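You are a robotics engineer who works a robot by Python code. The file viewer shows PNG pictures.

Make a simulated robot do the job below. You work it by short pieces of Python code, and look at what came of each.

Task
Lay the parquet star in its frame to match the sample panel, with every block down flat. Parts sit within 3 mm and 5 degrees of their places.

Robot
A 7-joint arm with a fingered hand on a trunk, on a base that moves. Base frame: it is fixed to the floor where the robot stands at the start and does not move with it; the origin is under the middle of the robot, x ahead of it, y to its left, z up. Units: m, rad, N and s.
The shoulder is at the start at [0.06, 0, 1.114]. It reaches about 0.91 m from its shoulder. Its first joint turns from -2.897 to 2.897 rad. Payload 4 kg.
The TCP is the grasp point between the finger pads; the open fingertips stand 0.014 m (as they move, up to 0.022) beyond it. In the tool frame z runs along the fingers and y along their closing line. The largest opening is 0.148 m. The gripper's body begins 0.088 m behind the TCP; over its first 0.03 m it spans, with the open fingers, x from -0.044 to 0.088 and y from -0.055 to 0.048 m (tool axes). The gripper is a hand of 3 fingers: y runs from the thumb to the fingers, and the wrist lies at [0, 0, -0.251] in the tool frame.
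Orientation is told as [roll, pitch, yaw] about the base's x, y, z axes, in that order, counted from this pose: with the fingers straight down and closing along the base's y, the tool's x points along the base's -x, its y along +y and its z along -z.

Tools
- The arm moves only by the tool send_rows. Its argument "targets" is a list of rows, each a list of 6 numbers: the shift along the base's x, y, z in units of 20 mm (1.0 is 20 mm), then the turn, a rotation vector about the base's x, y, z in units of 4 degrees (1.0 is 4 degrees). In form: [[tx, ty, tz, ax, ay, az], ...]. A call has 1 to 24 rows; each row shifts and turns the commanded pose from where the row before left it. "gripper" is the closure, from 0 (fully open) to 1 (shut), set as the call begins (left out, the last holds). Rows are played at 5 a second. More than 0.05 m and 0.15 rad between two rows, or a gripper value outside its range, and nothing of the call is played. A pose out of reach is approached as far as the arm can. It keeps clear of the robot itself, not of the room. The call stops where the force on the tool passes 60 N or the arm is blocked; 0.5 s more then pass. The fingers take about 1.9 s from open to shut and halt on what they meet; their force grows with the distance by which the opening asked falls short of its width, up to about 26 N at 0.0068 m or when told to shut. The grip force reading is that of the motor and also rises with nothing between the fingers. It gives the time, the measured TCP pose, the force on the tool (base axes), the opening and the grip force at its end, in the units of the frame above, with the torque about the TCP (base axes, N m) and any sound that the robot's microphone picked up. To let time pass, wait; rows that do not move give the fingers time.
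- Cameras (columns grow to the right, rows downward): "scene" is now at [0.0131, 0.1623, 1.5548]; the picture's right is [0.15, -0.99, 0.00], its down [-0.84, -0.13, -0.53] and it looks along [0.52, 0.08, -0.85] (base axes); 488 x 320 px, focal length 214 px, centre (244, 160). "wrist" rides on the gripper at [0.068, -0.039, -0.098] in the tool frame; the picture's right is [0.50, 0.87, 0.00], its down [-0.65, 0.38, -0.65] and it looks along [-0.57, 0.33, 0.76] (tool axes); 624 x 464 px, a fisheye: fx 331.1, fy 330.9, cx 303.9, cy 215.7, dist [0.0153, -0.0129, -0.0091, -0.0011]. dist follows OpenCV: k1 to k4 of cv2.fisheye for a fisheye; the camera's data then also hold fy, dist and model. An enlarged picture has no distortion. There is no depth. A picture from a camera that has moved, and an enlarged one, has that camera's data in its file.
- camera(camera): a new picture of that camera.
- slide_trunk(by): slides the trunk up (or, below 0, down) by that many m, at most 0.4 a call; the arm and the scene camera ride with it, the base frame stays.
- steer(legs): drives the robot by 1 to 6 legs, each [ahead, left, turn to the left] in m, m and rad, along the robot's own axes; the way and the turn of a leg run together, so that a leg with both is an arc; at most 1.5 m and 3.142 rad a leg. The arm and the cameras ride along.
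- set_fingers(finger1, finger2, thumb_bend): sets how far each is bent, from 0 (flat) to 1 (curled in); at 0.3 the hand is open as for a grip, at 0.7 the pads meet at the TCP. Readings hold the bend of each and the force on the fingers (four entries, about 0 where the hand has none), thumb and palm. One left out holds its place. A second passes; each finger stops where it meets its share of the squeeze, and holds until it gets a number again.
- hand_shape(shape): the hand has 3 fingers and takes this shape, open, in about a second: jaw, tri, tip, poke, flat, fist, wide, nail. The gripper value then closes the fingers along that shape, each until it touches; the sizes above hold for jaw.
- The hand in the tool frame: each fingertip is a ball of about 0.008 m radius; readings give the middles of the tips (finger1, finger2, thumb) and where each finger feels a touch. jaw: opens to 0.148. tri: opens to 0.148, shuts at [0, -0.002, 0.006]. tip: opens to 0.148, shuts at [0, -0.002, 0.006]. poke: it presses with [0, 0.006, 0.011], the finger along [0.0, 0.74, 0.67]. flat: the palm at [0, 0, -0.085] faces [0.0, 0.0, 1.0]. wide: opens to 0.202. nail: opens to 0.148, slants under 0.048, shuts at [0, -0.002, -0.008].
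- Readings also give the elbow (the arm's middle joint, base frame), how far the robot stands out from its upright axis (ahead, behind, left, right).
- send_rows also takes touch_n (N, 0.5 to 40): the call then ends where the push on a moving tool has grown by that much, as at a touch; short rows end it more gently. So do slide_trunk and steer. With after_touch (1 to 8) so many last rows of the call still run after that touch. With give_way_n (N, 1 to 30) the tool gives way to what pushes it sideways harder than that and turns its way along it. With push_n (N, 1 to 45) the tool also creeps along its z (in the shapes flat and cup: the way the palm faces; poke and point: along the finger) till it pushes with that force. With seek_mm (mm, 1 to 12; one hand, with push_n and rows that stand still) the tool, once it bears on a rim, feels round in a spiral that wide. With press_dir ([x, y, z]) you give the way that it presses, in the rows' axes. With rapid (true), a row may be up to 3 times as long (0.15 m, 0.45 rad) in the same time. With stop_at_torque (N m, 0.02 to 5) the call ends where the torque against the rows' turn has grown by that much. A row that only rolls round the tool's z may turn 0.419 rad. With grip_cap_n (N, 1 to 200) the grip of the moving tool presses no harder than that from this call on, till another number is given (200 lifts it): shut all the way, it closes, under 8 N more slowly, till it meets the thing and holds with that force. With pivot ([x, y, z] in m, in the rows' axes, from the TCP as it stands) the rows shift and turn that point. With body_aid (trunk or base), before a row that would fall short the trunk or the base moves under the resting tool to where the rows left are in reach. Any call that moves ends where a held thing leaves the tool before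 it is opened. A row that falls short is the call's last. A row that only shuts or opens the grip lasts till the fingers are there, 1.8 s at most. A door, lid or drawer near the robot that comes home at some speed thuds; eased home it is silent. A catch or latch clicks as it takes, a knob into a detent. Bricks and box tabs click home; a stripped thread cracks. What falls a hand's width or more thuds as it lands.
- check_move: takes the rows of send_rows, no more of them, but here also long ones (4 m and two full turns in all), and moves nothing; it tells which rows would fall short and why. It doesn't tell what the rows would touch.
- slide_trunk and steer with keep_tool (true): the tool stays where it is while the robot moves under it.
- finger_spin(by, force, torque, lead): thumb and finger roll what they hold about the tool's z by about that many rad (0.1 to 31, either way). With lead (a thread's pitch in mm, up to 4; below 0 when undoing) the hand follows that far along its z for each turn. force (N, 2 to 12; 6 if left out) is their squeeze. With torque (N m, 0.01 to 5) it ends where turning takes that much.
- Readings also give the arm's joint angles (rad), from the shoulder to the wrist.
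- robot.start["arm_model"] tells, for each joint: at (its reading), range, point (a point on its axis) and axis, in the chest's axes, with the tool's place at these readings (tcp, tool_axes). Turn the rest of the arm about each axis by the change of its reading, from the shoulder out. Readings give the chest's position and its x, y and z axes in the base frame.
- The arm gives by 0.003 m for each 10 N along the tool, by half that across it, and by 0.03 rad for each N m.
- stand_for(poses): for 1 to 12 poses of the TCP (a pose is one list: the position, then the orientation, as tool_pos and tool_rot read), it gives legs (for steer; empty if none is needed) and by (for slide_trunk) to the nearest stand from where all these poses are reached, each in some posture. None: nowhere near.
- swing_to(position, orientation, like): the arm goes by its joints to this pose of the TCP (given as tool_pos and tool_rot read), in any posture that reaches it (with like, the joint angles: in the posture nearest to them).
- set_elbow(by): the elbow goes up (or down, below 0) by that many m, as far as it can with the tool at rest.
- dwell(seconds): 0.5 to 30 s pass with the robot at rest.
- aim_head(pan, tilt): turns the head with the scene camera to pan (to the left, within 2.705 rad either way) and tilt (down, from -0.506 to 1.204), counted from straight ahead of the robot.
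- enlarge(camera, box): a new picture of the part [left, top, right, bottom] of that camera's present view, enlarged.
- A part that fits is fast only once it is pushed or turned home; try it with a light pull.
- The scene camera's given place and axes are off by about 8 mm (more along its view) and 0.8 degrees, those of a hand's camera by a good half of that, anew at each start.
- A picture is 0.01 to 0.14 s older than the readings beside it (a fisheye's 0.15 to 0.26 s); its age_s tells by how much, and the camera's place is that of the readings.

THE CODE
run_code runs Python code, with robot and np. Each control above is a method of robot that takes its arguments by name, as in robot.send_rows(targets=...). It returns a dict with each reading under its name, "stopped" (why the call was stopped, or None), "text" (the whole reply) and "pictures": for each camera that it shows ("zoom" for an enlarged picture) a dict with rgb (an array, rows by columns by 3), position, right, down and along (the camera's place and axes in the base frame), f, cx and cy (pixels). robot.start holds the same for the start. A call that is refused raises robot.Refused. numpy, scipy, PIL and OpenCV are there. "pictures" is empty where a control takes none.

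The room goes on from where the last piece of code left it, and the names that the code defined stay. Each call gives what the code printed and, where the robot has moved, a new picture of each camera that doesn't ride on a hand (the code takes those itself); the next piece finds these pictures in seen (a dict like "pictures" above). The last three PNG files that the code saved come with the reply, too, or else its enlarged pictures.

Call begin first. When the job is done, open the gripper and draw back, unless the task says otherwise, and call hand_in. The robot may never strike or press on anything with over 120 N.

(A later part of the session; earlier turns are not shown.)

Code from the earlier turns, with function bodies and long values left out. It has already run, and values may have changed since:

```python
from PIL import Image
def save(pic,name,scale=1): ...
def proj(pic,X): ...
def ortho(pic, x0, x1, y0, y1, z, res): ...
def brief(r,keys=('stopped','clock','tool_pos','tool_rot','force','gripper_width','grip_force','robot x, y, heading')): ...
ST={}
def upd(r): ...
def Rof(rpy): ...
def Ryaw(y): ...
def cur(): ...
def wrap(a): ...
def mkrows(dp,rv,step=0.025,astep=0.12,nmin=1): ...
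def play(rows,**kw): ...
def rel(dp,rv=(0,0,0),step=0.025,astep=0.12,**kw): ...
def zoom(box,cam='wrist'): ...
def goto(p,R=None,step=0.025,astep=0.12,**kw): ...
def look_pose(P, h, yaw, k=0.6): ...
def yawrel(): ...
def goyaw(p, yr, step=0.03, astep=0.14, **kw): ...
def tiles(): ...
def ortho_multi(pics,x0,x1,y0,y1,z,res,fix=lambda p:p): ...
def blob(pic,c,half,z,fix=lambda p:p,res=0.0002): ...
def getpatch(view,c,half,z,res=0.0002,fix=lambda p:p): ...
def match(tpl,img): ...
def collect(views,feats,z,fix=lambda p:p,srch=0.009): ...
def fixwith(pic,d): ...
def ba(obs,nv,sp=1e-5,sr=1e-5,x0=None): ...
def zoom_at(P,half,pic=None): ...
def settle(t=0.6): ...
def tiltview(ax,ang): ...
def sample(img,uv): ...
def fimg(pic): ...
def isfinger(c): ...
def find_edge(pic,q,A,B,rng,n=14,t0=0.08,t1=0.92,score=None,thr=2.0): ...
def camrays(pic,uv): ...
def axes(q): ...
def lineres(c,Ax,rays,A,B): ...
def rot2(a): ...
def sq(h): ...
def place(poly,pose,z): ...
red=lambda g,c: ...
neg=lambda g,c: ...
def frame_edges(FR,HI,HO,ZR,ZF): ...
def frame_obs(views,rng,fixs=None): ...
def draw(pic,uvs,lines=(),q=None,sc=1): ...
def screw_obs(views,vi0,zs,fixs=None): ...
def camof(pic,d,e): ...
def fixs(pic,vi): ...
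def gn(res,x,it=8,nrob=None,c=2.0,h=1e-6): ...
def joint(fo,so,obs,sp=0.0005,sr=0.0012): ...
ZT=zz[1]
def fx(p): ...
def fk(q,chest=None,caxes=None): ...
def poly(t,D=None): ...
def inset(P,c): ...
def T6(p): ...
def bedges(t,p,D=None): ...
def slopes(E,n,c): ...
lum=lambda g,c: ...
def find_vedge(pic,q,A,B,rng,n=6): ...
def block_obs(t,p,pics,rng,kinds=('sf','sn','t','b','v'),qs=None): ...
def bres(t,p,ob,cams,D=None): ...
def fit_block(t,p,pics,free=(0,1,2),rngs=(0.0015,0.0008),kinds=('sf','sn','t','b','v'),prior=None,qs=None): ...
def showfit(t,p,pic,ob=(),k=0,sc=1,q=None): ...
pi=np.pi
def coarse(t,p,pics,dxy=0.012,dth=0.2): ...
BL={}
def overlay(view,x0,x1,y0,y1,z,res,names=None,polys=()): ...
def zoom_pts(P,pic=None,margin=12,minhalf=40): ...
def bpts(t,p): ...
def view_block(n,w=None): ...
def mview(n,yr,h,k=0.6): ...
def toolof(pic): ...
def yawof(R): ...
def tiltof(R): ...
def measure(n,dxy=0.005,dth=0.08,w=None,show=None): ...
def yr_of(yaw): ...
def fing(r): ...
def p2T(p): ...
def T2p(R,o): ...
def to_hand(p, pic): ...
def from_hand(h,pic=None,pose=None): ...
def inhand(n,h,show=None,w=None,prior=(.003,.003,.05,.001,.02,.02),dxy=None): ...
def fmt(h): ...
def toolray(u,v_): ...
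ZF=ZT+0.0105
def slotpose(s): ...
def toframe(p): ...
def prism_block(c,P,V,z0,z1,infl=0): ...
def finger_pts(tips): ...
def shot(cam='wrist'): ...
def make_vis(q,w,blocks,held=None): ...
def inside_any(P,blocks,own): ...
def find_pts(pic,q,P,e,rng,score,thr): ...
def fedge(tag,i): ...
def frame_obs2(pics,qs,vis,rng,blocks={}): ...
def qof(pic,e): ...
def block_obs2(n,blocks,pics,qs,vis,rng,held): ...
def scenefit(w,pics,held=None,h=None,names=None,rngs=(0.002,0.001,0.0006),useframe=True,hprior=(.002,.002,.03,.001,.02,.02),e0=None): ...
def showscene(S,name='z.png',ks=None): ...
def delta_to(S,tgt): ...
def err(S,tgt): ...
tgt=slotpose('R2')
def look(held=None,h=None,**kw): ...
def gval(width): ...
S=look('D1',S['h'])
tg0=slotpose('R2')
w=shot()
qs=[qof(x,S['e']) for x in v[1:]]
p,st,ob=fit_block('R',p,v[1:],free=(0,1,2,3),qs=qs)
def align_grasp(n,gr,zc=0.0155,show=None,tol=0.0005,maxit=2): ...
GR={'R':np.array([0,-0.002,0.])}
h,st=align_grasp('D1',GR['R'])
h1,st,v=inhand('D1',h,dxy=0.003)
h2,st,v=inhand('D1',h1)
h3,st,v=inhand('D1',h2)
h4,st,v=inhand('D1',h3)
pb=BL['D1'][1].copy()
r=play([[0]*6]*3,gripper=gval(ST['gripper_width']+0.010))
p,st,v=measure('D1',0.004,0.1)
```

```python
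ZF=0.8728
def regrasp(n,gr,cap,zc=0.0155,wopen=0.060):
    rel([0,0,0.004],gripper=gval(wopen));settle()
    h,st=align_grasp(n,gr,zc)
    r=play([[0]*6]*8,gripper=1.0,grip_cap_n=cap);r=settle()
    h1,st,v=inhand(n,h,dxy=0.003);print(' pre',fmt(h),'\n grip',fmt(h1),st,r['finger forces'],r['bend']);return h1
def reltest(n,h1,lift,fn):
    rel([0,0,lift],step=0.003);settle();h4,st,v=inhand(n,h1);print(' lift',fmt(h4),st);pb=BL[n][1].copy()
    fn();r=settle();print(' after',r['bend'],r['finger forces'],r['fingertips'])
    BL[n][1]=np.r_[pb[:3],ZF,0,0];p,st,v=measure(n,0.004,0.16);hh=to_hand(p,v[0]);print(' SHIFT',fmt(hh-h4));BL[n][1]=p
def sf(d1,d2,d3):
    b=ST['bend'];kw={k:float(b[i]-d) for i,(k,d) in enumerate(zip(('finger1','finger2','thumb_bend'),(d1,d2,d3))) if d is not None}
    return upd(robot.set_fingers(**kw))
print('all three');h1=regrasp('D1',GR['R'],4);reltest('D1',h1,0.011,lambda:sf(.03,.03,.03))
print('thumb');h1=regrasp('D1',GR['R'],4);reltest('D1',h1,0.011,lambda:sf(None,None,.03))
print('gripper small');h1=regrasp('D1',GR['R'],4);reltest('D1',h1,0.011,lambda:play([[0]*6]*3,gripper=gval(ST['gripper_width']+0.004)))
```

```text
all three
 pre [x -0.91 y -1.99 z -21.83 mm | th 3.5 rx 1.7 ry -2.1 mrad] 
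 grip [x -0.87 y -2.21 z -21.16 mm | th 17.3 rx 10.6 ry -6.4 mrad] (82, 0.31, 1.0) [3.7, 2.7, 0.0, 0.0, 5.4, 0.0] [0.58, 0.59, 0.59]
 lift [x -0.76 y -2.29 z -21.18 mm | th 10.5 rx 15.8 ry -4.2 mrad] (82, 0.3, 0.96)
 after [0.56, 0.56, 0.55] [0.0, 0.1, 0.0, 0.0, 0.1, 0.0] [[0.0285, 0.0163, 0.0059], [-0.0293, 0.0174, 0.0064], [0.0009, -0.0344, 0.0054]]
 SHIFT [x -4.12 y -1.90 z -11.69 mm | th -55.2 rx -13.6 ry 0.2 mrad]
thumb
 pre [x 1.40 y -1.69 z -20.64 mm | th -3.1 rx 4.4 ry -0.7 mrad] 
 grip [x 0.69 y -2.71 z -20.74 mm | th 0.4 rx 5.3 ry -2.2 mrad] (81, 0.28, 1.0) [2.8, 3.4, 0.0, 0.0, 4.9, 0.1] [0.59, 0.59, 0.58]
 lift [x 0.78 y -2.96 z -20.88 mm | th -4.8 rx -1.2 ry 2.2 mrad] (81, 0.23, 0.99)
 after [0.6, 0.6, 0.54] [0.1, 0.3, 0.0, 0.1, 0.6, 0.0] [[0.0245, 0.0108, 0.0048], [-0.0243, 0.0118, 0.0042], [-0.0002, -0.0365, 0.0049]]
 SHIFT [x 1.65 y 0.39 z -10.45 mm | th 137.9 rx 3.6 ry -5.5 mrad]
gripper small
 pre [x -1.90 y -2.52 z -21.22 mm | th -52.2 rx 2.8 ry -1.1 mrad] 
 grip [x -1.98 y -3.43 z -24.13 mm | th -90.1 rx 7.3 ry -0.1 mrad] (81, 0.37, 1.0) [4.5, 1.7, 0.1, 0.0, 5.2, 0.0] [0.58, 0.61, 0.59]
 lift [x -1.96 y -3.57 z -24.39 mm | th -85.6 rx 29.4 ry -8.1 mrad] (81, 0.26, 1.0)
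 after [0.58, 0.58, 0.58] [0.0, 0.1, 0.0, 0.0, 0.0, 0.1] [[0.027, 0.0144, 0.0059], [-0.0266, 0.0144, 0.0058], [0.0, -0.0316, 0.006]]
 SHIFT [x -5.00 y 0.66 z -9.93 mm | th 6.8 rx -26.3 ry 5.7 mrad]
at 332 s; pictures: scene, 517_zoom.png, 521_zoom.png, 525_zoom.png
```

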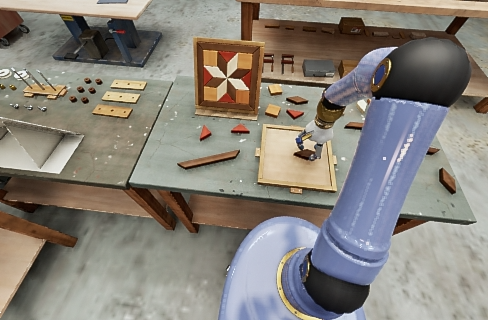

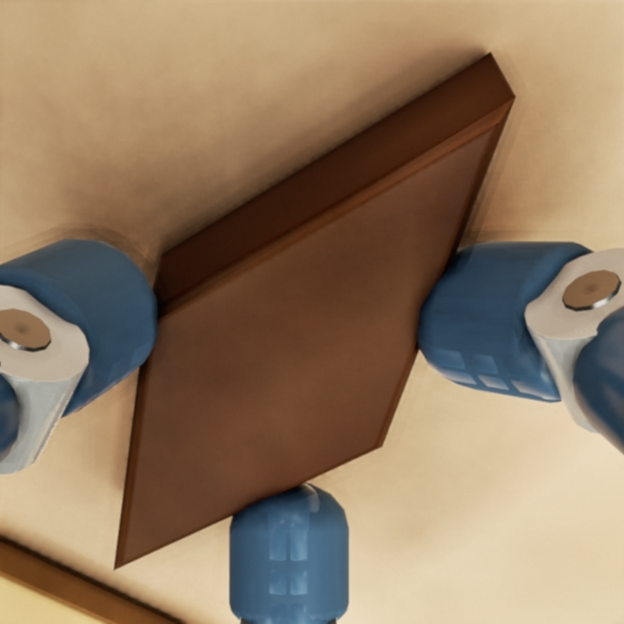

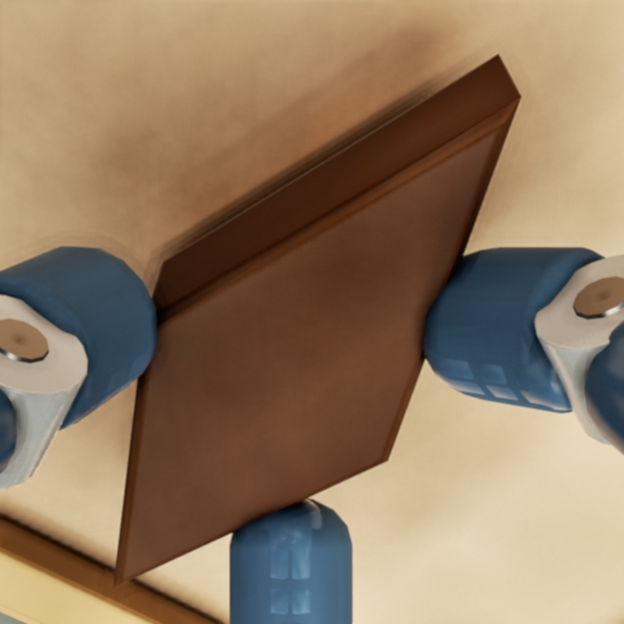

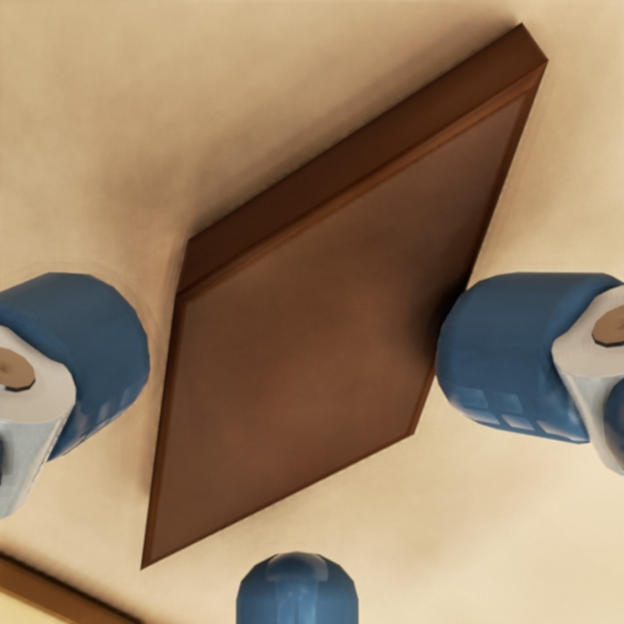

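```python
n='D1';p=BL[n][1].copy()
rel([0,0,0.02],step=0.01);play([[0]*6]*3,gripper=gval(0.008));settle()
p,st,v=measure(n,0.004,0.06);BL[n][1]=p;tp,tR=toolof(v[0]);print(fmt(to_hand(p,v[0])),st)
dp=np.r_[p[:2],p[3]+0.020+0.0152+0.004]-tp;rel(dp,tiltof(tR),step=0.005)
r=rel([0,0,-0.008],step=0.001,touch_n=1.5);fing(r)
r=play([[0]*6]*4,push_n=3);fing(r);settle()
p0,st,v=measure(n,0.002,0.02,show='z.png');BL[n][1]=p0;print('pressed',fmt(to_hand(p0,v[0])),st)
r=play(mkrows([0.006,-0.004,0],[0,0,0.1],0.001)+[[0]*6]*2,push_n=3);fing(r);settle()
BL[n][1][:3]+=[0.006,-0.004,0.1];p1,st,v=measure(n,0.006,0.12);BL[n][1]=p1;print('dragged',fmt(to_hand(p1,v[0])),st,fmt(p1-p0))
r=rel([0,0,0.01],step=0.003);settle();p2,st,v=measure(n,0.003,0.05,show='z2.png');BL[n][1]=p2;print('lifted',fmt(to_hand(p2,v[0])),st,fmt(p2-p0))
```

```text
[x -6.75 y -2.13 z -55.35 mm | th -78.6 rx 3.2 ry -2.7 mrad] (73, 0.25, 0.97)
STOP stopped in row 7: the force on the tool changed by as much as was asked; the commanded pose now lies on the row's line, as far along as the tool got
{'tool_pos': [0.8039, 0.1391, 0.9067], 'tool_rot': [-0.004, 0.002, 1.704], 'force': [-0.6, -0.5, 0.6], 'gripper_width': 0.009, 'grip_force': 0.0, 'bend': [0.68, 0.68, 0.67], 'finger forces': [0.2, 0.8, 0.0, 0.0, 0.0, 0.0], 'fingertips': [[0.009, 0.0057, 0.006], [-0.0095, 0.0058, 0.0062], [-0.0003, -0.0123, 0.0074]], 'touch': [None, [-0.0083, 0.0061, 0.0154], None]}
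{'tool_pos': [0.804, 0.1391, 0.9069], 'tool_rot': [-0.002, 0.002, 1.704], 'force': [0.7, 0.5, 4.8], 'gripper_width': 0.0073, 'grip_force': 0.2, 'bend': [0.68, 0.68, 0.68], 'finger forces': [0.0, 1.2, 0.0, 0.0, 2.9, 0.1], 'fingertips': [[0.009, 0.0057, 0.006], [-0.0095, 0.0058, 0.0062], [-0.0003, -0.0123, 0.0074]], 'touch': [None, [-0.0097, 0.0062, 0.015], [-0.0009, -0.0134, 0.0145]]}
pressed [x -1.15 y 0.25 z -34.26 mm | th -78.1 rx 2.4 ry -1.2 mrad] (68, 0.35, 0.94)
{'tool_pos': [0.8099, 0.1339, 0.9078], 'tool_rot': [0.001, -0.005, 1.803], 'force': [0.1, -0.2, 2.1], 'gripper_width': 0.0084, 'grip_force': 0.1, 'bend': [0.68, 0.68, 0.68], 'finger forces': [0.6, 1.0, 0.0, 0.0, 1.0, 0.0], 'fingertips': [[0.009, 0.0057, 0.006], [-0.0095, 0.0058, 0.0062], [-0.0003, -0.0123, 0.0074]], 'touch': [[0.0092, 0.0044, 0.0152], [-0.0096, 0.0065, 0.0146], [0.0012, -0.013, 0.0147]]}
dragged [x 3.89 y 4.79 z -34.11 mm | th -169.8 rx 0.5 ry 4.3 mrad] (56, 0.35, 0.96) [x -5.60 y 4.03 z -0.90 mm | th -98.8 rx 0.0 ry 0.0 mrad]
lifted [x 4.31 y 5.11 z -44.32 mm | th -165.2 rx -2.2 ry 4.4 mrad] (59, 0.24, 0.98) [x -6.58 y 5.74 z -0.88 mm | th -92.7 rx 0.0 ry 0.0 mrad]
at 345 s; pictures: scene, z.png, z2.png
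```

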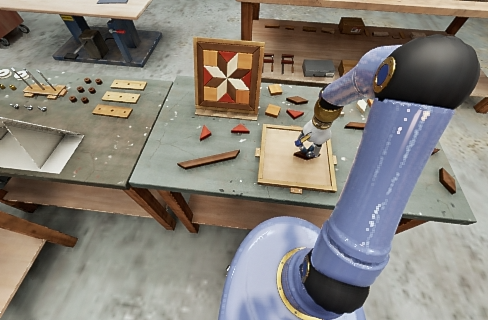

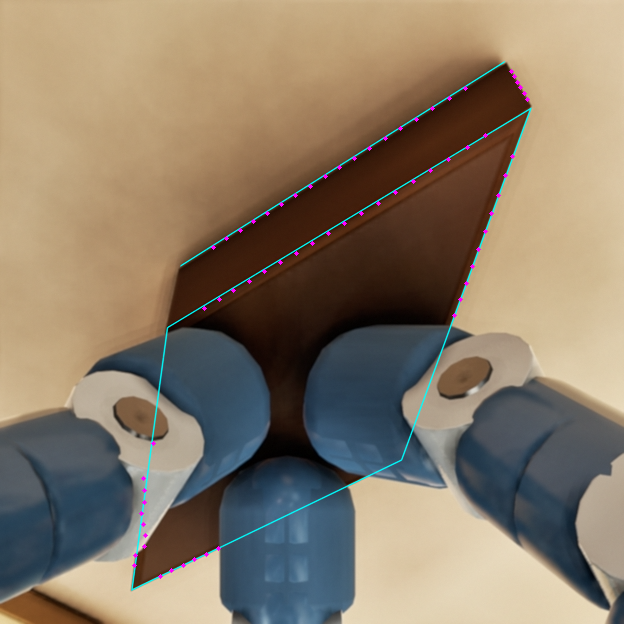

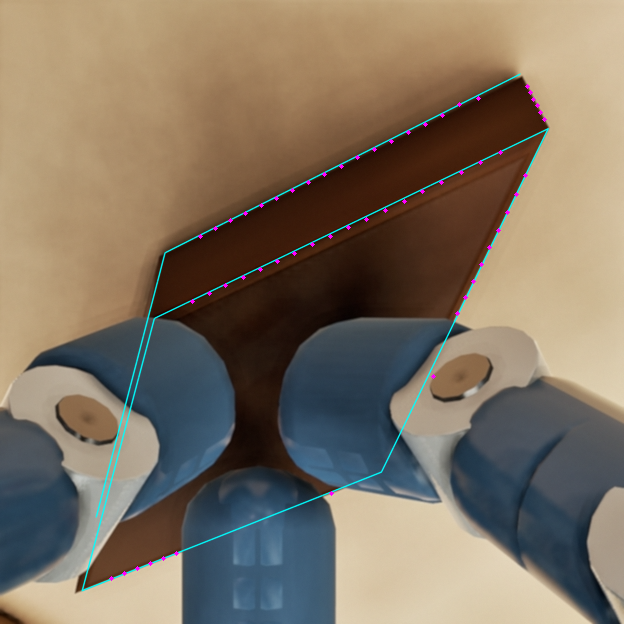

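```python
rel([0,0,0.03],step=0.01)
r=upd(robot.hand_shape(shape='nail'));r=play([[0]*6]*8,gripper=gval(0.044));r=settle();fing(r)
w=shot();z=zoom([190,120,420,350]);save(z,'z.png',1.5)
r=goto([0.86,0.06,0.90]);r=rel([0,0,-0.035],step=0.0015,touch_n=2);fing(r);r=play([[0]*6]*4,push_n=3);fing(r)
settle();z=zoom([190,120,420,350]);save(z,'z2.png',1.5)
sc=shot('scene');uv,_=proj(sc,np.array(ST['tool_pos']));z=zoom([uv[0]-40,uv[1]-30,uv[0]+40,uv[1]+22],'scene');save(z,'z3.png',2)
r=rel([0,0,0.05],step=0.01)
```

```text
{'tool_pos': [0.8115, 0.1345, 0.9452], 'tool_rot': [-0.001, -0.003, 1.803], 'force': [0.1, -0.3, -0.2], 'gripper_width': 0.0427, 'grip_force': 0.1, 'bend': [0.62, 0.62, 0.51], 'finger forces': [0.0, 0.0, 0.1, 0.0, 0.1, 0.0], 'fingertips': [[0.026, 0.0158, -0.0083], [-0.0253, 0.0144, -0.008], [-0.0005, -0.0298, -0.0082]], 'touch': None}
STOP stopped in row 21: the force on the tool changed by as much as was asked; the commanded pose now lies on the row's line, as far along as the tool got
{'tool_pos': [0.8575, 0.0601, 0.8716], 'tool_rot': [0.0, -0.006, 1.802], 'force': [0.5, 0.5, 0.7], 'gripper_width': 0.0426, 'grip_force': 0.1, 'bend': [0.62, 0.62, 0.51], 'finger forces': [0.2, 0.4, 0.0, 0.0, 0.4, 0.0], 'fingertips': [[0.026, 0.0158, -0.0083], [-0.0253, 0.0144, -0.008], [-0.0005, -0.0298, -0.0082]], 'touch': [None, [-0.0215, 0.0143, 0.0], None]}
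{'tool_pos': [0.8574, 0.0601, 0.8716], 'tool_rot': [0.0, -0.004, 1.802], 'force': [0.7, 0.3, 3.1], 'gripper_width': 0.0432, 'grip_force': 0.0, 'bend': [0.62, 0.62, 0.51], 'finger forces': [1.6, 2.0, 0.1, 0.1, 0.2, 0.1], 'fingertips': [[0.026, 0.0158, -0.0083], [-0.0253, 0.0144, -0.008], [-0.0005, -0.0298, -0.0082]], 'touch': [[0.022, 0.0127, -0.0001], [-0.0222, 0.0134, -0.0001], None]}
at 361 s; pictures: scene, z.png, z2.png, z3.png
```

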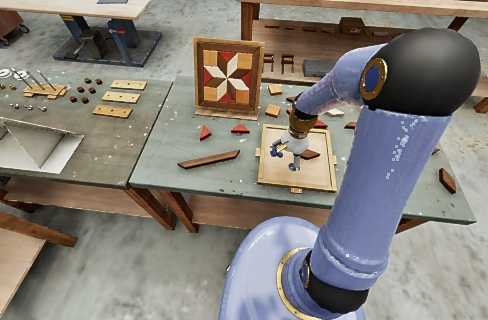

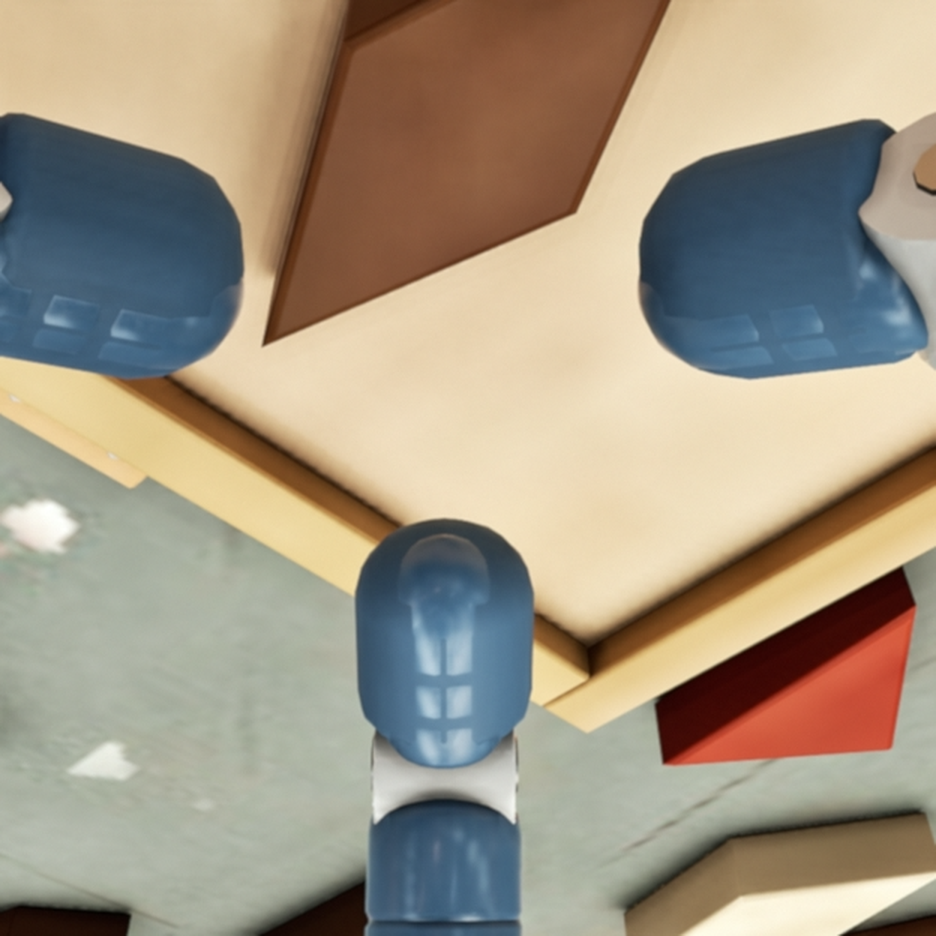

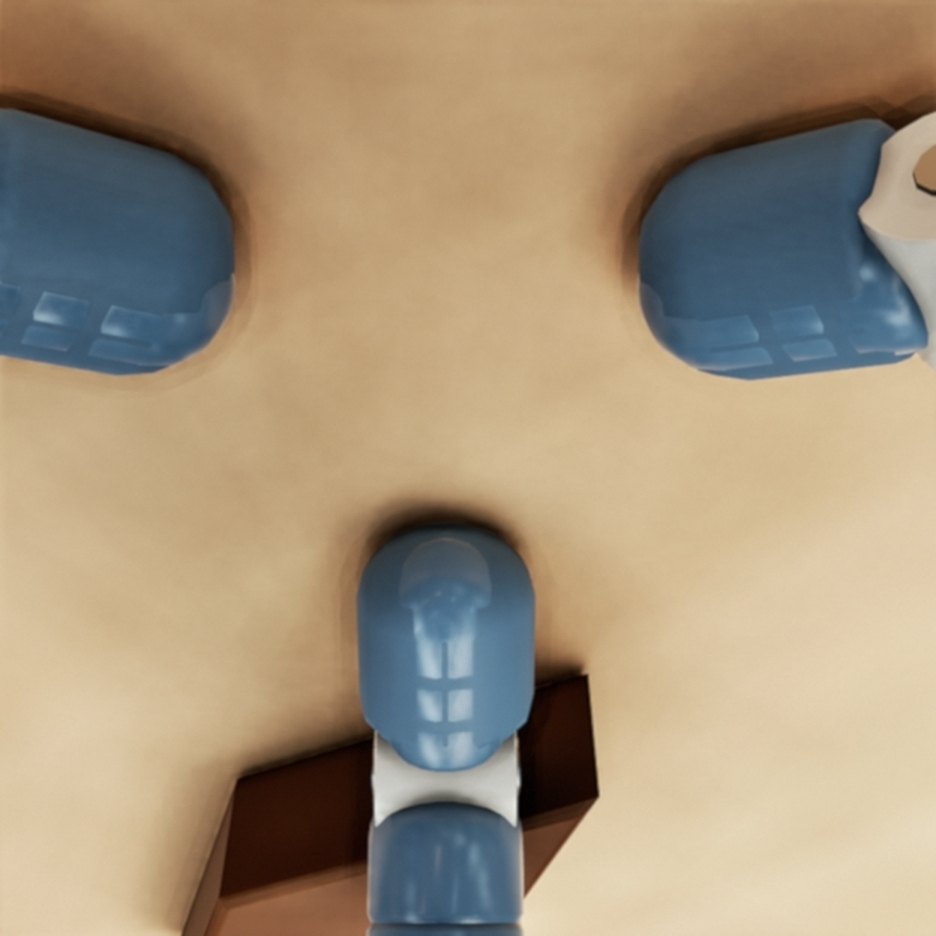

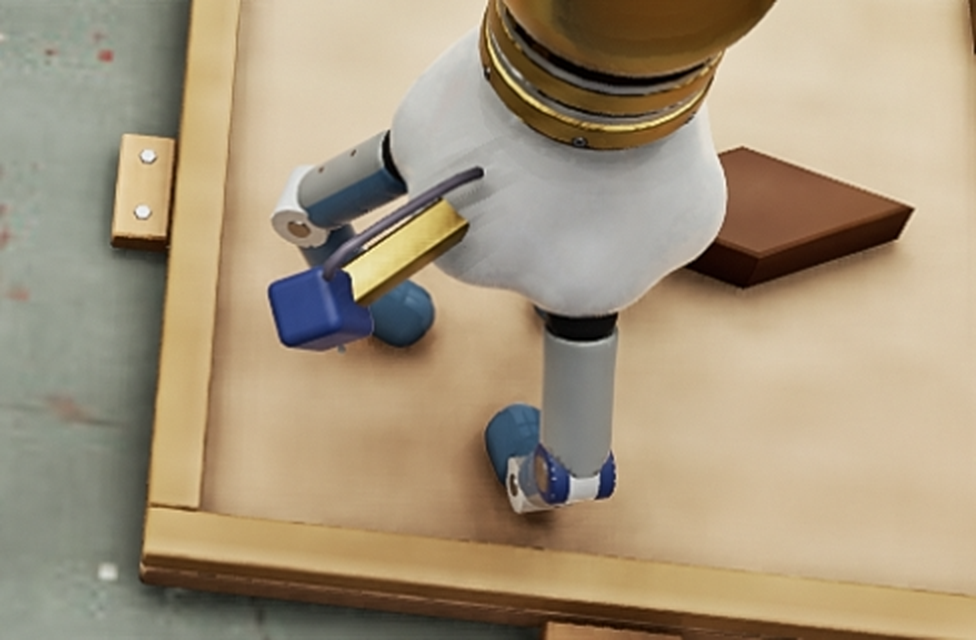

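```python
upd(robot.hand_shape(shape='jaw'));play([[0]*6]*6,gripper=gval(0.062))
def hover(n,gr,yaw=None,hz=0.035,wopen=None,step=0.03):
    p=BL[n][1];yaw=p[2]-gr[2] if yaw is None else yaw
    kw={} if wopen is None else dict(gripper=gval(wopen))
    r=goyaw((*(p[:2]-rot2(yaw)@gr[:2]),p[3]+0.0215+hz),yr_of(yaw),step=step,**kw);settle();return r
BL['D1'][1][3]=ZF
hover('D1',GR['R'],step=0.015);p,st,v=measure('D1',0.008,0.15);BL['D1'][1]=p;hover('D1',GR['R'],hz=0.02,step=0.01)
def regrasp(n,gr,cap,zc=0.0165,wopen=0.064):
    rel([0,0,0.012],gripper=gval(wopen));settle()
    p,st,v=measure(n,0.004,0.1);BL[n][1]=p
    h,st=align_grasp(n,gr,zc)
    r=play([[0]*6]*8,gripper=1.0,grip_cap_n=cap);r=settle()
    h1,st,v=inhand(n,h,dxy=0.003);print(' pre',fmt(h),'\n grip',fmt(h1),st,r['finger forces'],r['bend']);return h1
print('floor');h1=regrasp('D1',GR['R'],6);reltest('D1',h1,0.0002,lambda:play([[0]*6]*3,gripper=gval(0.075),grip_cap_n=200))
for i in range(2):
    print('wide');h1=regrasp('D1',GR['R'],6);reltest('D1',h1,0.011,lambda:play([[0]*6]*3,gripper=gval(0.075),grip_cap_n=200))
print('wide 14');h1=regrasp('D1',GR['R'],14);reltest('D1',h1,0.011,lambda:play([[0]*6]*3,gripper=gval(0.075),grip_cap_n=200))
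```

```text
floor
 pre [x -1.43 y -2.63 z -21.57 mm | th -3.7 rx -0.1 ry 2.6 mrad] 
 grip [x -1.24 y -2.53 z -21.04 mm | th -36.0 rx 21.9 ry 11.2 mrad] (81, 0.25, 0.99) [5.3, 3.4, 0.0, 0.0, 7.5, 0.0] [0.59, 0.6, 0.59]
 lift [x -1.10 y -2.75 z -21.10 mm | th -48.3 rx 19.5 ry 15.0 mrad] (80, 0.27, 1.0)
 after [0.5, 0.5, 0.5] [0.0, 0.0, 0.0, 0.0, 0.1, 0.1] [[0.039, 0.0238, 0.006], [-0.04, 0.0229, 0.0066], [0.0002, -0.0463, 0.0058]]
 SHIFT [x -0.05 y -0.45 z -1.36 mm | th 2.5 rx -19.9 ry -13.0 mrad]
wide
 pre [x 0.48 y -1.92 z -22.67 mm | th -1.8 rx -1.7 ry 2.8 mrad] 
 grip [x 0.91 y -2.76 z -22.53 mm | th -8.6 rx 14.1 ry 8.6 mrad] (84, 0.3, 1.0) [4.5, 4.4, 0.0, 0.0, 7.4, 0.0] [0.59, 0.59, 0.59]
 lift [x 1.10 y -2.90 z -22.58 mm | th -11.2 rx 19.4 ry 7.5 mrad] (82, 0.28, 1.0)
 after [0.5, 0.5, 0.5] [0.0, 0.0, 0.0, 0.0, 0.1, 0.1] [[0.0393, 0.023, 0.0059], [-0.0393, 0.0227, 0.0057], [-0.0004, -0.0451, 0.0069]]
 SHIFT [x -1.18 y -1.39 z -10.69 mm | th 19.7 rx -19.8 ry -5.0 mrad]
wide
 pre [x -0.71 y -1.46 z -23.80 mm | th -0.4 rx -0.2 ry 2.3 mrad] 
 grip [x 0.90 y -3.03 z -22.99 mm | th 11.0 rx 3.2 ry 16.4 mrad] (83, 0.27, 0.99) [4.3, 4.1, 0.1, 0.0, 6.5, 0.0] [0.6, 0.59, 0.58]
 lift [x 1.00 y -2.96 z -23.23 mm | th 11.1 rx 15.3 ry 19.1 mrad] (83, 0.25, 0.99)
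 after [0.5, 0.5, 0.5] [0.1, 0.1, 0.1, 0.1, 0.0, 0.0] [[0.0392, 0.0224, 0.0055], [-0.0388, 0.0223, 0.0061], [-0.0001, -0.046, 0.0061]]
 SHIFT [x -3.11 y -0.46 z -11.63 mm | th -79.0 rx -15.1 ry -17.5 mrad]
wide 14
 pre [x 0.43 y -2.33 z -22.85 mm | th -1.2 rx 0.2 ry 4.1 mrad] 
 grip [x 1.15 y -4.10 z -22.18 mm | th 29.4 rx 37.7 ry 9.4 mrad] (80, 0.26, 1.0) [7.6, 9.2, 0.0, 0.0, 16.5, 0.0] [0.63, 0.62, 0.58]
 lift [x 1.00 y -4.26 z -22.27 mm | th 40.1 rx 41.2 ry 5.5 mrad] (80, 0.24, 1.0)
 after [0.5, 0.5, 0.5] [0.1, 0.0, 0.0, 0.1, 0.0, 0.0] [[0.0388, 0.0234, 0.0056], [-0.0387, 0.0229, 0.0059], [0.0002, -0.0458, 0.0058]]
 SHIFT [x 6.61 y -2.06 z -13.06 mm | th 29.5 rx -42.4 ry -2.5 mrad]
at 410 s; pictures: scene, 649_zoom.png, 653_zoom.png, 657_zoom.png
```

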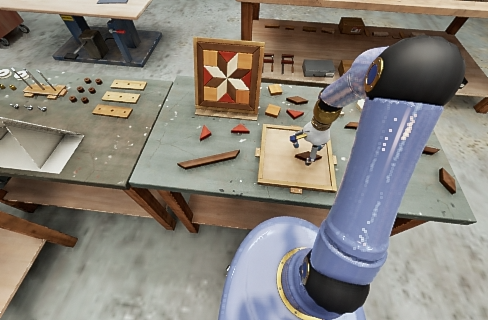

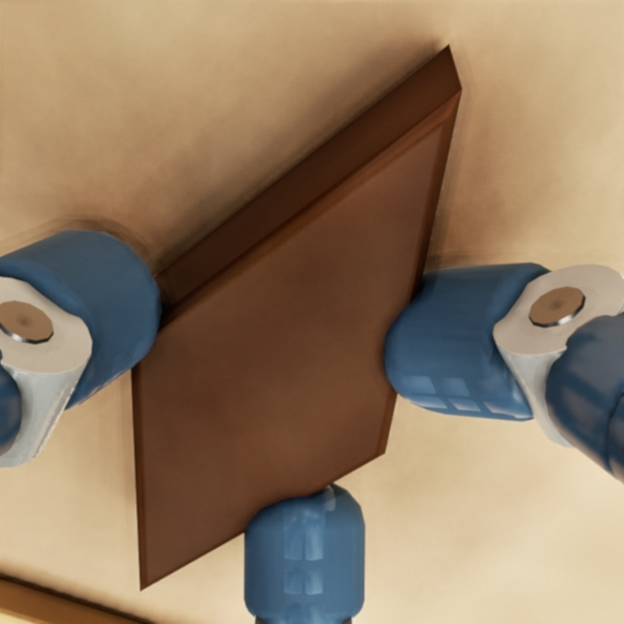

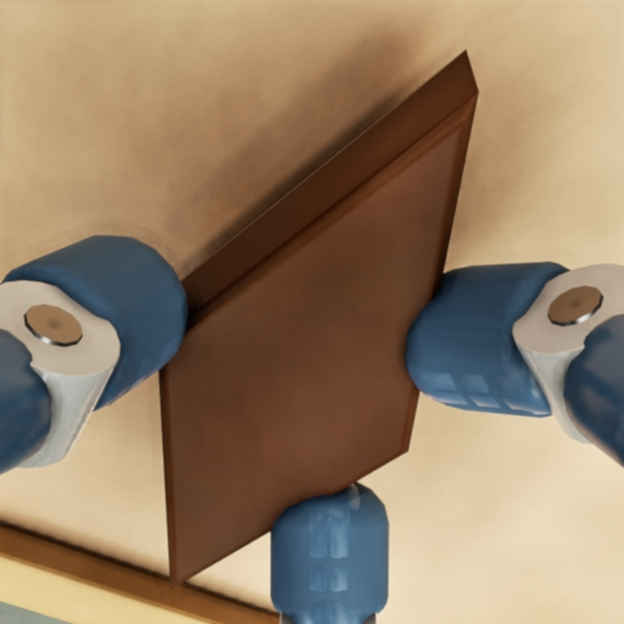

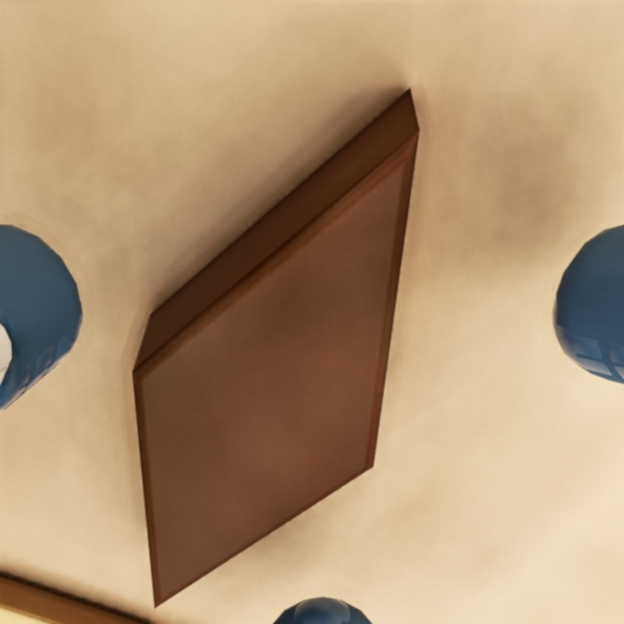

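```python
def regrasp(n,gr,cap,zc=0.0165,wopen=0.066):
    rel([0,0,0.016],gripper=gval(wopen));settle()
    p,st,v=measure(n,0.004,0.1);BL[n][1]=p
    h,st=align_grasp(n,gr,zc)
    r=play([[0]*6]*8,gripper=1.0,grip_cap_n=cap);r=settle()
    h1,st,v=inhand(n,h,dxy=0.004);print(' pre',fmt(h),'\n grip',fmt(h1),st,r['finger forces'],r['bend']);return h1
for gr in ([0.005,-0.002,0],[-0.005,-0.002,0],[0.005,-0.002,0.1],[-0.005,-0.002,-0.1]):
    print(gr);h1=regrasp('D1',np.array(gr),5);reltest('D1',h1,0.011,lambda:play([[0]*6]*3,gripper=gval(0.066)))
```

```text
[0.005, -0.002, 0]
 pre [x 4.73 y -2.35 z -22.03 mm | th 2.6 rx 1.1 ry 1.6 mrad] 
 grip [x 3.09 y -3.60 z -20.77 mm | th 40.2 rx 8.0 ry 18.6 mrad] (81, 0.26, 0.99) [1.7, 5.9, 0.0, 0.0, 7.4, 0.1] [0.61, 0.59, 0.59]
 lift [x 3.39 y -3.43 z -21.14 mm | th 43.1 rx 16.5 ry 6.2 mrad] (81, 0.28, 0.99)
 after [0.52, 0.52, 0.53] [0.0, 0.1, 0.0, 0.0, 0.0, 0.0] [[0.0357, 0.0206, 0.0058], [-0.036, 0.0207, 0.0057], [-0.0003, -0.0411, 0.0066]]
 SHIFT [x 2.53 y 0.13 z -11.64 mm | th -46.0 rx -15.3 ry -4.0 mrad]
[-0.005, -0.002, 0]
 pre [x -4.25 y -2.81 z -22.86 mm | th -2.9 rx 0.4 ry 1.5 mrad] 
 grip [x -3.31 y -2.28 z -22.56 mm | th -25.8 rx -1.7 ry -4.5 mrad] (80, 0.29, 1.0) [5.6, 2.3, 0.0, 0.1, 7.3, 0.0] [0.58, 0.6, 0.6]
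 lift [x -3.00 y -2.51 z -22.33 mm | th -42.4 rx 10.3 ry 2.3 mrad] (80, 0.32, 0.96)
 after [0.52, 0.52, 0.52] [0.0, 0.1, 0.0, 0.0, 0.0, 0.1] [[0.0347, 0.0214, 0.0066], [-0.0351, 0.0197, 0.0058], [-0.0003, -0.041, 0.0068]]
 SHIFT [x -6.99 y -5.76 z -11.86 mm | th 78.2 rx -8.0 ry 0.4 mrad]
[0.005, -0.002, 0.1]
 pre [x 5.25 y -1.66 z -22.91 mm | th 99.6 rx -0.8 ry 4.8 mrad] 
 grip [x 5.40 y -3.86 z -22.59 mm | th 34.4 rx 28.8 ry 16.8 mrad] (80, 0.28, 1.0) [2.8, 4.7, 0.0, 0.1, 6.8, 0.1] [0.62, 0.59, 0.59]
 lift [x 5.34 y -4.06 z -22.68 mm | th 40.3 rx 35.2 ry 15.6 mrad] (81, 0.29, 0.99)
 after [0.52, 0.52, 0.52] [0.1, 0.0, 0.0, 0.1, 0.0, 0.1] [[0.0354, 0.0201, 0.0056], [-0.0352, 0.0205, 0.0055], [0.0, -0.041, 0.0057]]
 SHIFT [x 5.93 y 0.19 z -10.78 mm | th 6.1 rx -35.3 ry -13.6 mrad]
[-0.005, -0.002, -0.1]
 pre [x -3.90 y -2.35 z -21.90 mm | th -96.5 rx -1.2 ry 3.1 mrad] 
 grip [x -5.29 y -4.31 z -21.42 mm | th -45.7 rx 7.0 ry -1.5 mrad] (79, 0.38, 1.0) [3.1, 2.8, 0.0, 0.1, 4.8, 0.0] [0.58, 0.62, 0.58]
 lift [x -5.28 y -4.84 z -21.48 mm | th -52.2 rx 7.7 ry 0.0 mrad] (80, 0.29, 0.99)
 after [0.52, 0.52, 0.52] [0.0, 0.0, 0.0, 0.0, 0.0, 0.0] [[0.0356, 0.0201, 0.0062], [-0.0359, 0.0199, 0.006], [-0.0004, -0.0408, 0.006]]
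 SHIFT [x -1.27 y -0.92 z -11.01 mm | th 92.6 rx -7.0 ry 2.3 mrad]
at 455 s; pictures: scene, 738_zoom.png, 742_zoom.png, 746_zoom.png
```

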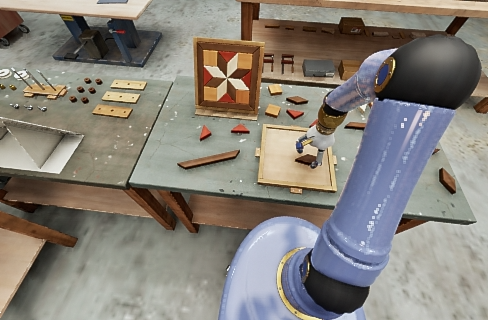

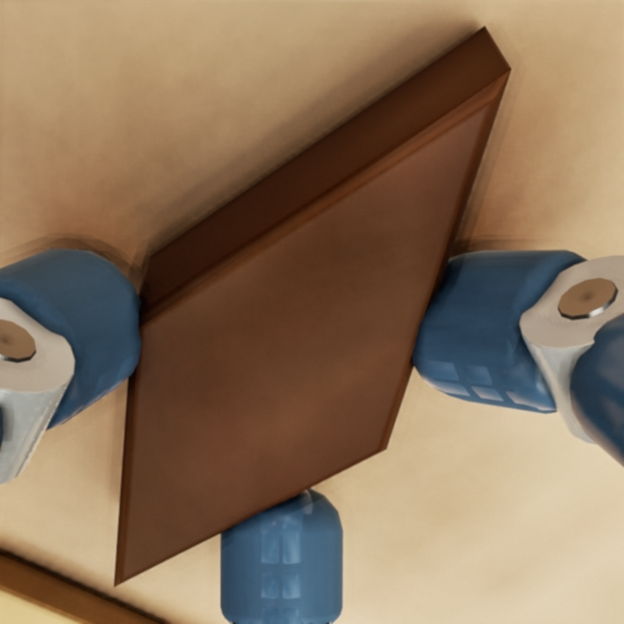

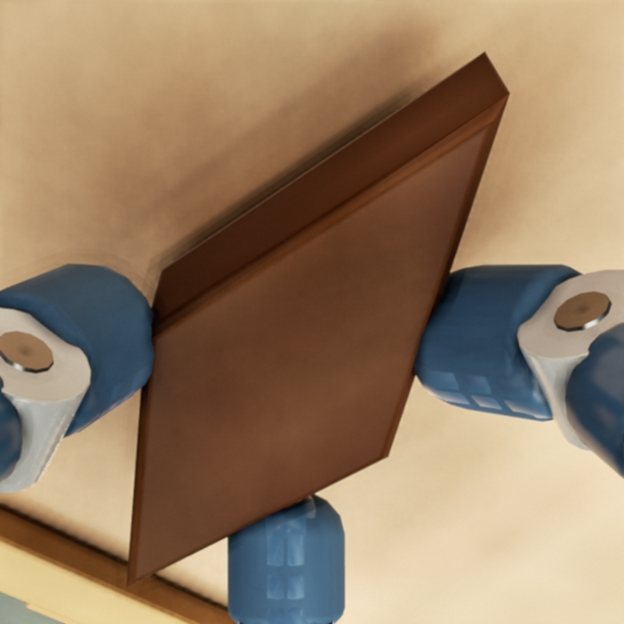

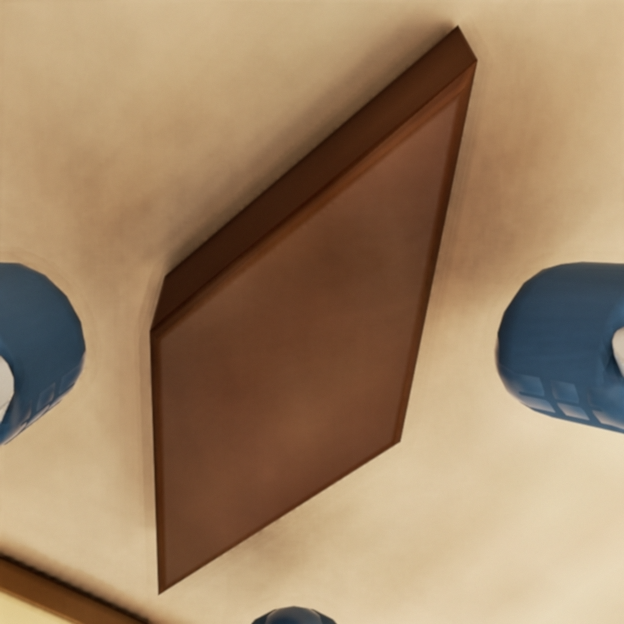

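```python
def shoulder():
    C=np.array(ST['chest axes']);return np.array(ST['chest position'])+0.06*C[0]
def heading(): C=ST['chest axes'];return np.arctan2(C[0][1],C[0][0])
def azim(p): d=np.asarray(p)[:2]-shoulder()[:2];return wrap(np.arctan2(d[1],d[0])-heading())
def yawrel():
    est=azim(ST['tool_pos'])-1.58-ST['joint angles'][6];y=yawof(cur()[1])-heading();return est+wrap(y-est)
def yr_at(yaw,p): c=azim(p)-1.58;return c+wrap(yaw-heading()-c)
def q7at(yaw,p): return azim(p)-1.58-yr_at(yaw,p)
def move(p,yaw,step=0.03,astep=0.14,**kw):
    assert abs(q7at(yaw,p))<2.93,('wrist',q7at(yaw,p))
    p0,Rc=cur();dy=yr_at(yaw,p)-yawrel();er=tiltof(Rc)
    rows=mkrows(np.asarray(p,float)-p0,[0,0,dy],step,astep)
    if np.linalg.norm(er)>0.012: rows=mkrows([0,0,0],er)+rows
    elif np.linalg.norm(er)>0.004: rows=[list(np.array(rows[0])+np.r_[0,0,0,er/np.radians(4)])]+rows[1:]
    return play(rows,**kw)
ZSAFE=0.965
def up(z=ZSAFE,**kw):
    dz=z-ST['tool_pos'][2]
    if dz>0.002:
        a=min(dz,0.024);rows=mkrows([0,0,a],[0,0,0],0.006)
        if dz>a+0.001: rows+=mkrows([0,0,dz-a],[0,0,0],0.02)
        return play(rows,**kw)
def travel(xy,yaw,z=None,**kw):
    up();r=move([xy[0],xy[1],max(ZSAFE,z or 0)],yaw,**kw)
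    if z is not None and z<ZSAFE: r=move([xy[0],xy[1],z],yaw,step=0.015)
    settle(0.5);return r
def opening(r1=None,r2=None,r3=None):
    b=lambda r:None if r is None else float(0.7-0.4*(r-0.008)/0.074)
    return upd(robot.set_fingers(**{k:b(v) for k,v in zip(('finger1','finger2','thumb_bend'),(r1,r2,r3)) if v is not None}))
def pick(n,gr,yaw,wopen,cap=5,zc=0.0160,dxy=0.008,hz=0.03,show='pick.png'):
    p=BL[n][1];gr=np.array(gr,float)
    travel(p[:2]-rot2(yaw)@gr[:2],yaw,p[3]+0.022+hz,gripper=gval(wopen))
    p,st,v=measure(n,dxy,0.12 if BL[n][0]!='S' else 0.05);BL[n][1]=p;print(n,'seen',p[:4].round(4),st);assert st and st[2]>0.75
    h,st=align_grasp(n,gr,zc);print(' pre',fmt(h),st);assert st[2]>0.75
    dd=np.r_[h[:2]-gr[:2],h[3]+zc+0.006]
    if np.abs(dd).max()>0.0009:
        rel(np.r_[rot2(yaw)@dd[:2],dd[2]]*0.9);settle(0.5);p,st,v=measure(n,0.002,0.02);BL[n][1]=p;h=to_hand(p,v[0]);print(' pre',fmt(h),st)
    r=play([[0]*6]*8,gripper=1.0,grip_cap_n=cap);r=settle(0.5)
    r=rel([0,0,0.012],step=0.004);r=settle(0.5)
    h1,st,v=inhand(n,h,show,dxy=0.004);print(' held',fmt(h1),st,r['finger forces'],r['gripper_width']);return h1
def tool_for(h,tgt):
    yaw=tgt[2]-h[2];return tgt[:2]-rot2(yaw)@h[:2],yaw
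def level_rv(h):
    tp,tR=cur();p=from_hand(h,pose=(tp,tR));return -np.array([p[4],p[5],0])
def setdown(n,h,xy,th,zs,wopen,show=None):
    txy,yaw=tool_for(h,np.array([xy[0],xy[1],th]));travel(txy,yaw,zs-h[3]+0.008)
    rv=level_rv(h)
    if np.linalg.norm(rv)>0.012: rel([0,0,0],rv)
    r=rel([0,0,-0.012],step=0.0015,touch_n=1.5);print(' down',r['tool_pos'],round(r['tool_pos'][2]+h[3]-zs,4),r['finger forces'])
    play([[0]*6]*3,gripper=gval(wopen));pp=from_hand(h,pose=cur());rel([0,0,0.03],step=0.006);settle(0.5)
    BL[n][1]=np.r_[pp[:3],zs,0,0];p,st,v=measure(n,0.004,0.08,show=show);BL[n][1]=p;print(' set',p[:4].round(4),st)
up()
h=pick('D1',[0,-0.002,0],BL['D1'][1][2],0.066)
setdown('D1',h,(0.87,0.50),pi,ZT,0.062,'z.png');up()
print(ST['joint angles'])
```

```text
D1 seen [0.8289 0.1428 1.7054 0.8727] (96, 0.25, 1.0)
 pre [x 0.16 y -2.06 z -23.35 mm | th -4.6 rx -0.1 ry -4.6 mrad] (102, 0.28, 1.0)
 pre [x 0.19 y -2.15 z -22.20 mm | th -4.3 rx -1.5 ry -3.3 mrad] (102, 0.27, 1.0)
 held [x 0.08 y -2.27 z -22.15 mm | th 1.3 rx 10.4 ry -5.2 mrad] (82, 0.34, 0.99) [3.3, 3.5, 0.0, 0.0, 6.5, 0.0] 0.0424
STOP stopped in row 5: the force on the tool changed by as much as was asked; the commanded pose now lies on the row's line, as far along as the tool got
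 down [0.8684, 0.4961, 0.8828] -0.0004 [3.3, 3.5, 0.1, 0.0, 6.6, 0.0]
 set [0.8701 0.4996 3.1379 0.861 ] (102, 0.18, 1.0)
[0.986, 0.705, 0.257, 1.412, -0.192, 1.047, -2.264]
at 481 s; pictures: scene, pick.png, z.png
```

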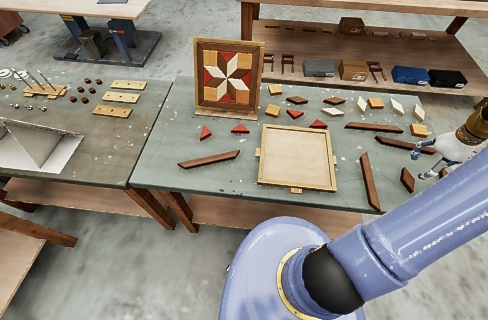

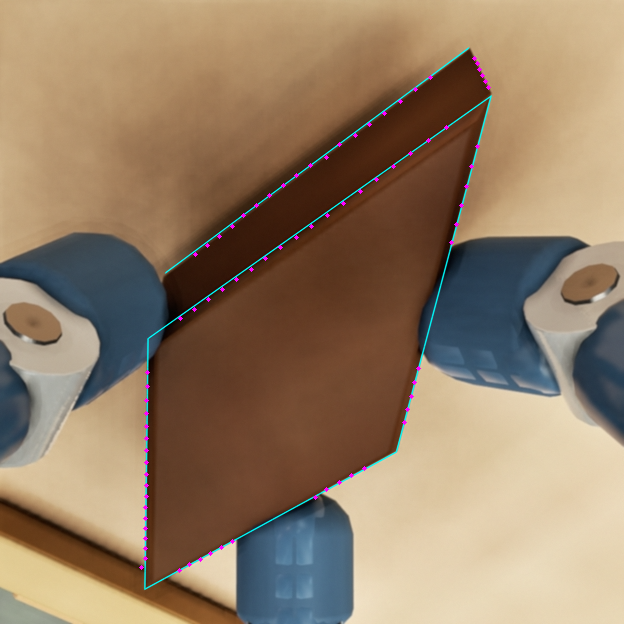

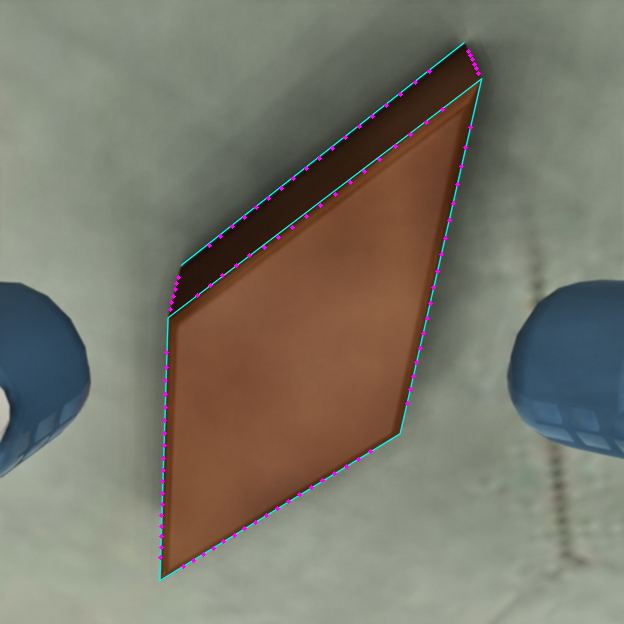

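```python
def view_block(n,w=None):
    t,p=BL[n];w=w or shot()
    if t!='S': return [w,zoom_pts(bpts(t,p),w,15)]
    R,o=T6(p);out=[w];q=fx(w)
    loc=lambda xs:np.array([[x,y,z] for x in xs for y in(-.0127,.0127) for z in(0,.02)])@R.T+o
    sgn=np.sign(R[:,0]@q['along'])
    out.append(zoom_pts(loc([-0.075*sgn,0.06*sgn]),w,12));out.append(zoom_pts(loc([0.07*sgn,0.121*sgn]),w,15))
    return out
GS=[0,-0.0066,0]
h=pick('S1',GS,BL['S1'][1][2],0.062,cap=7,zc=0.0165,dxy=0.006)
w=shot();save(w,'w.png',1.5)
```

```text
S1 seen [0.8812 0.3571 3.1186 0.8613] (62, 0.11, 1.0)
 pre [x 0.23 y -6.34 z -23.60 mm | th 1.5 rx 3.0 ry 3.7 mrad] (64, 0.26, 0.94)
 pre [x -1.43 y -7.14 z -21.91 mm | th 2.0 rx 3.1 ry 3.7 mrad] (63, 0.31, 0.92)
 held [x -1.15 y -7.75 z -21.64 mm | th 1.4 rx 31.4 ry 3.7 mrad] (55, 0.12, 1.0) [3.1, 3.7, 0.1, 0.0, 6.8, 0.0] 0.0329
at 492 s; pictures: scene, pick.png, w.png
```

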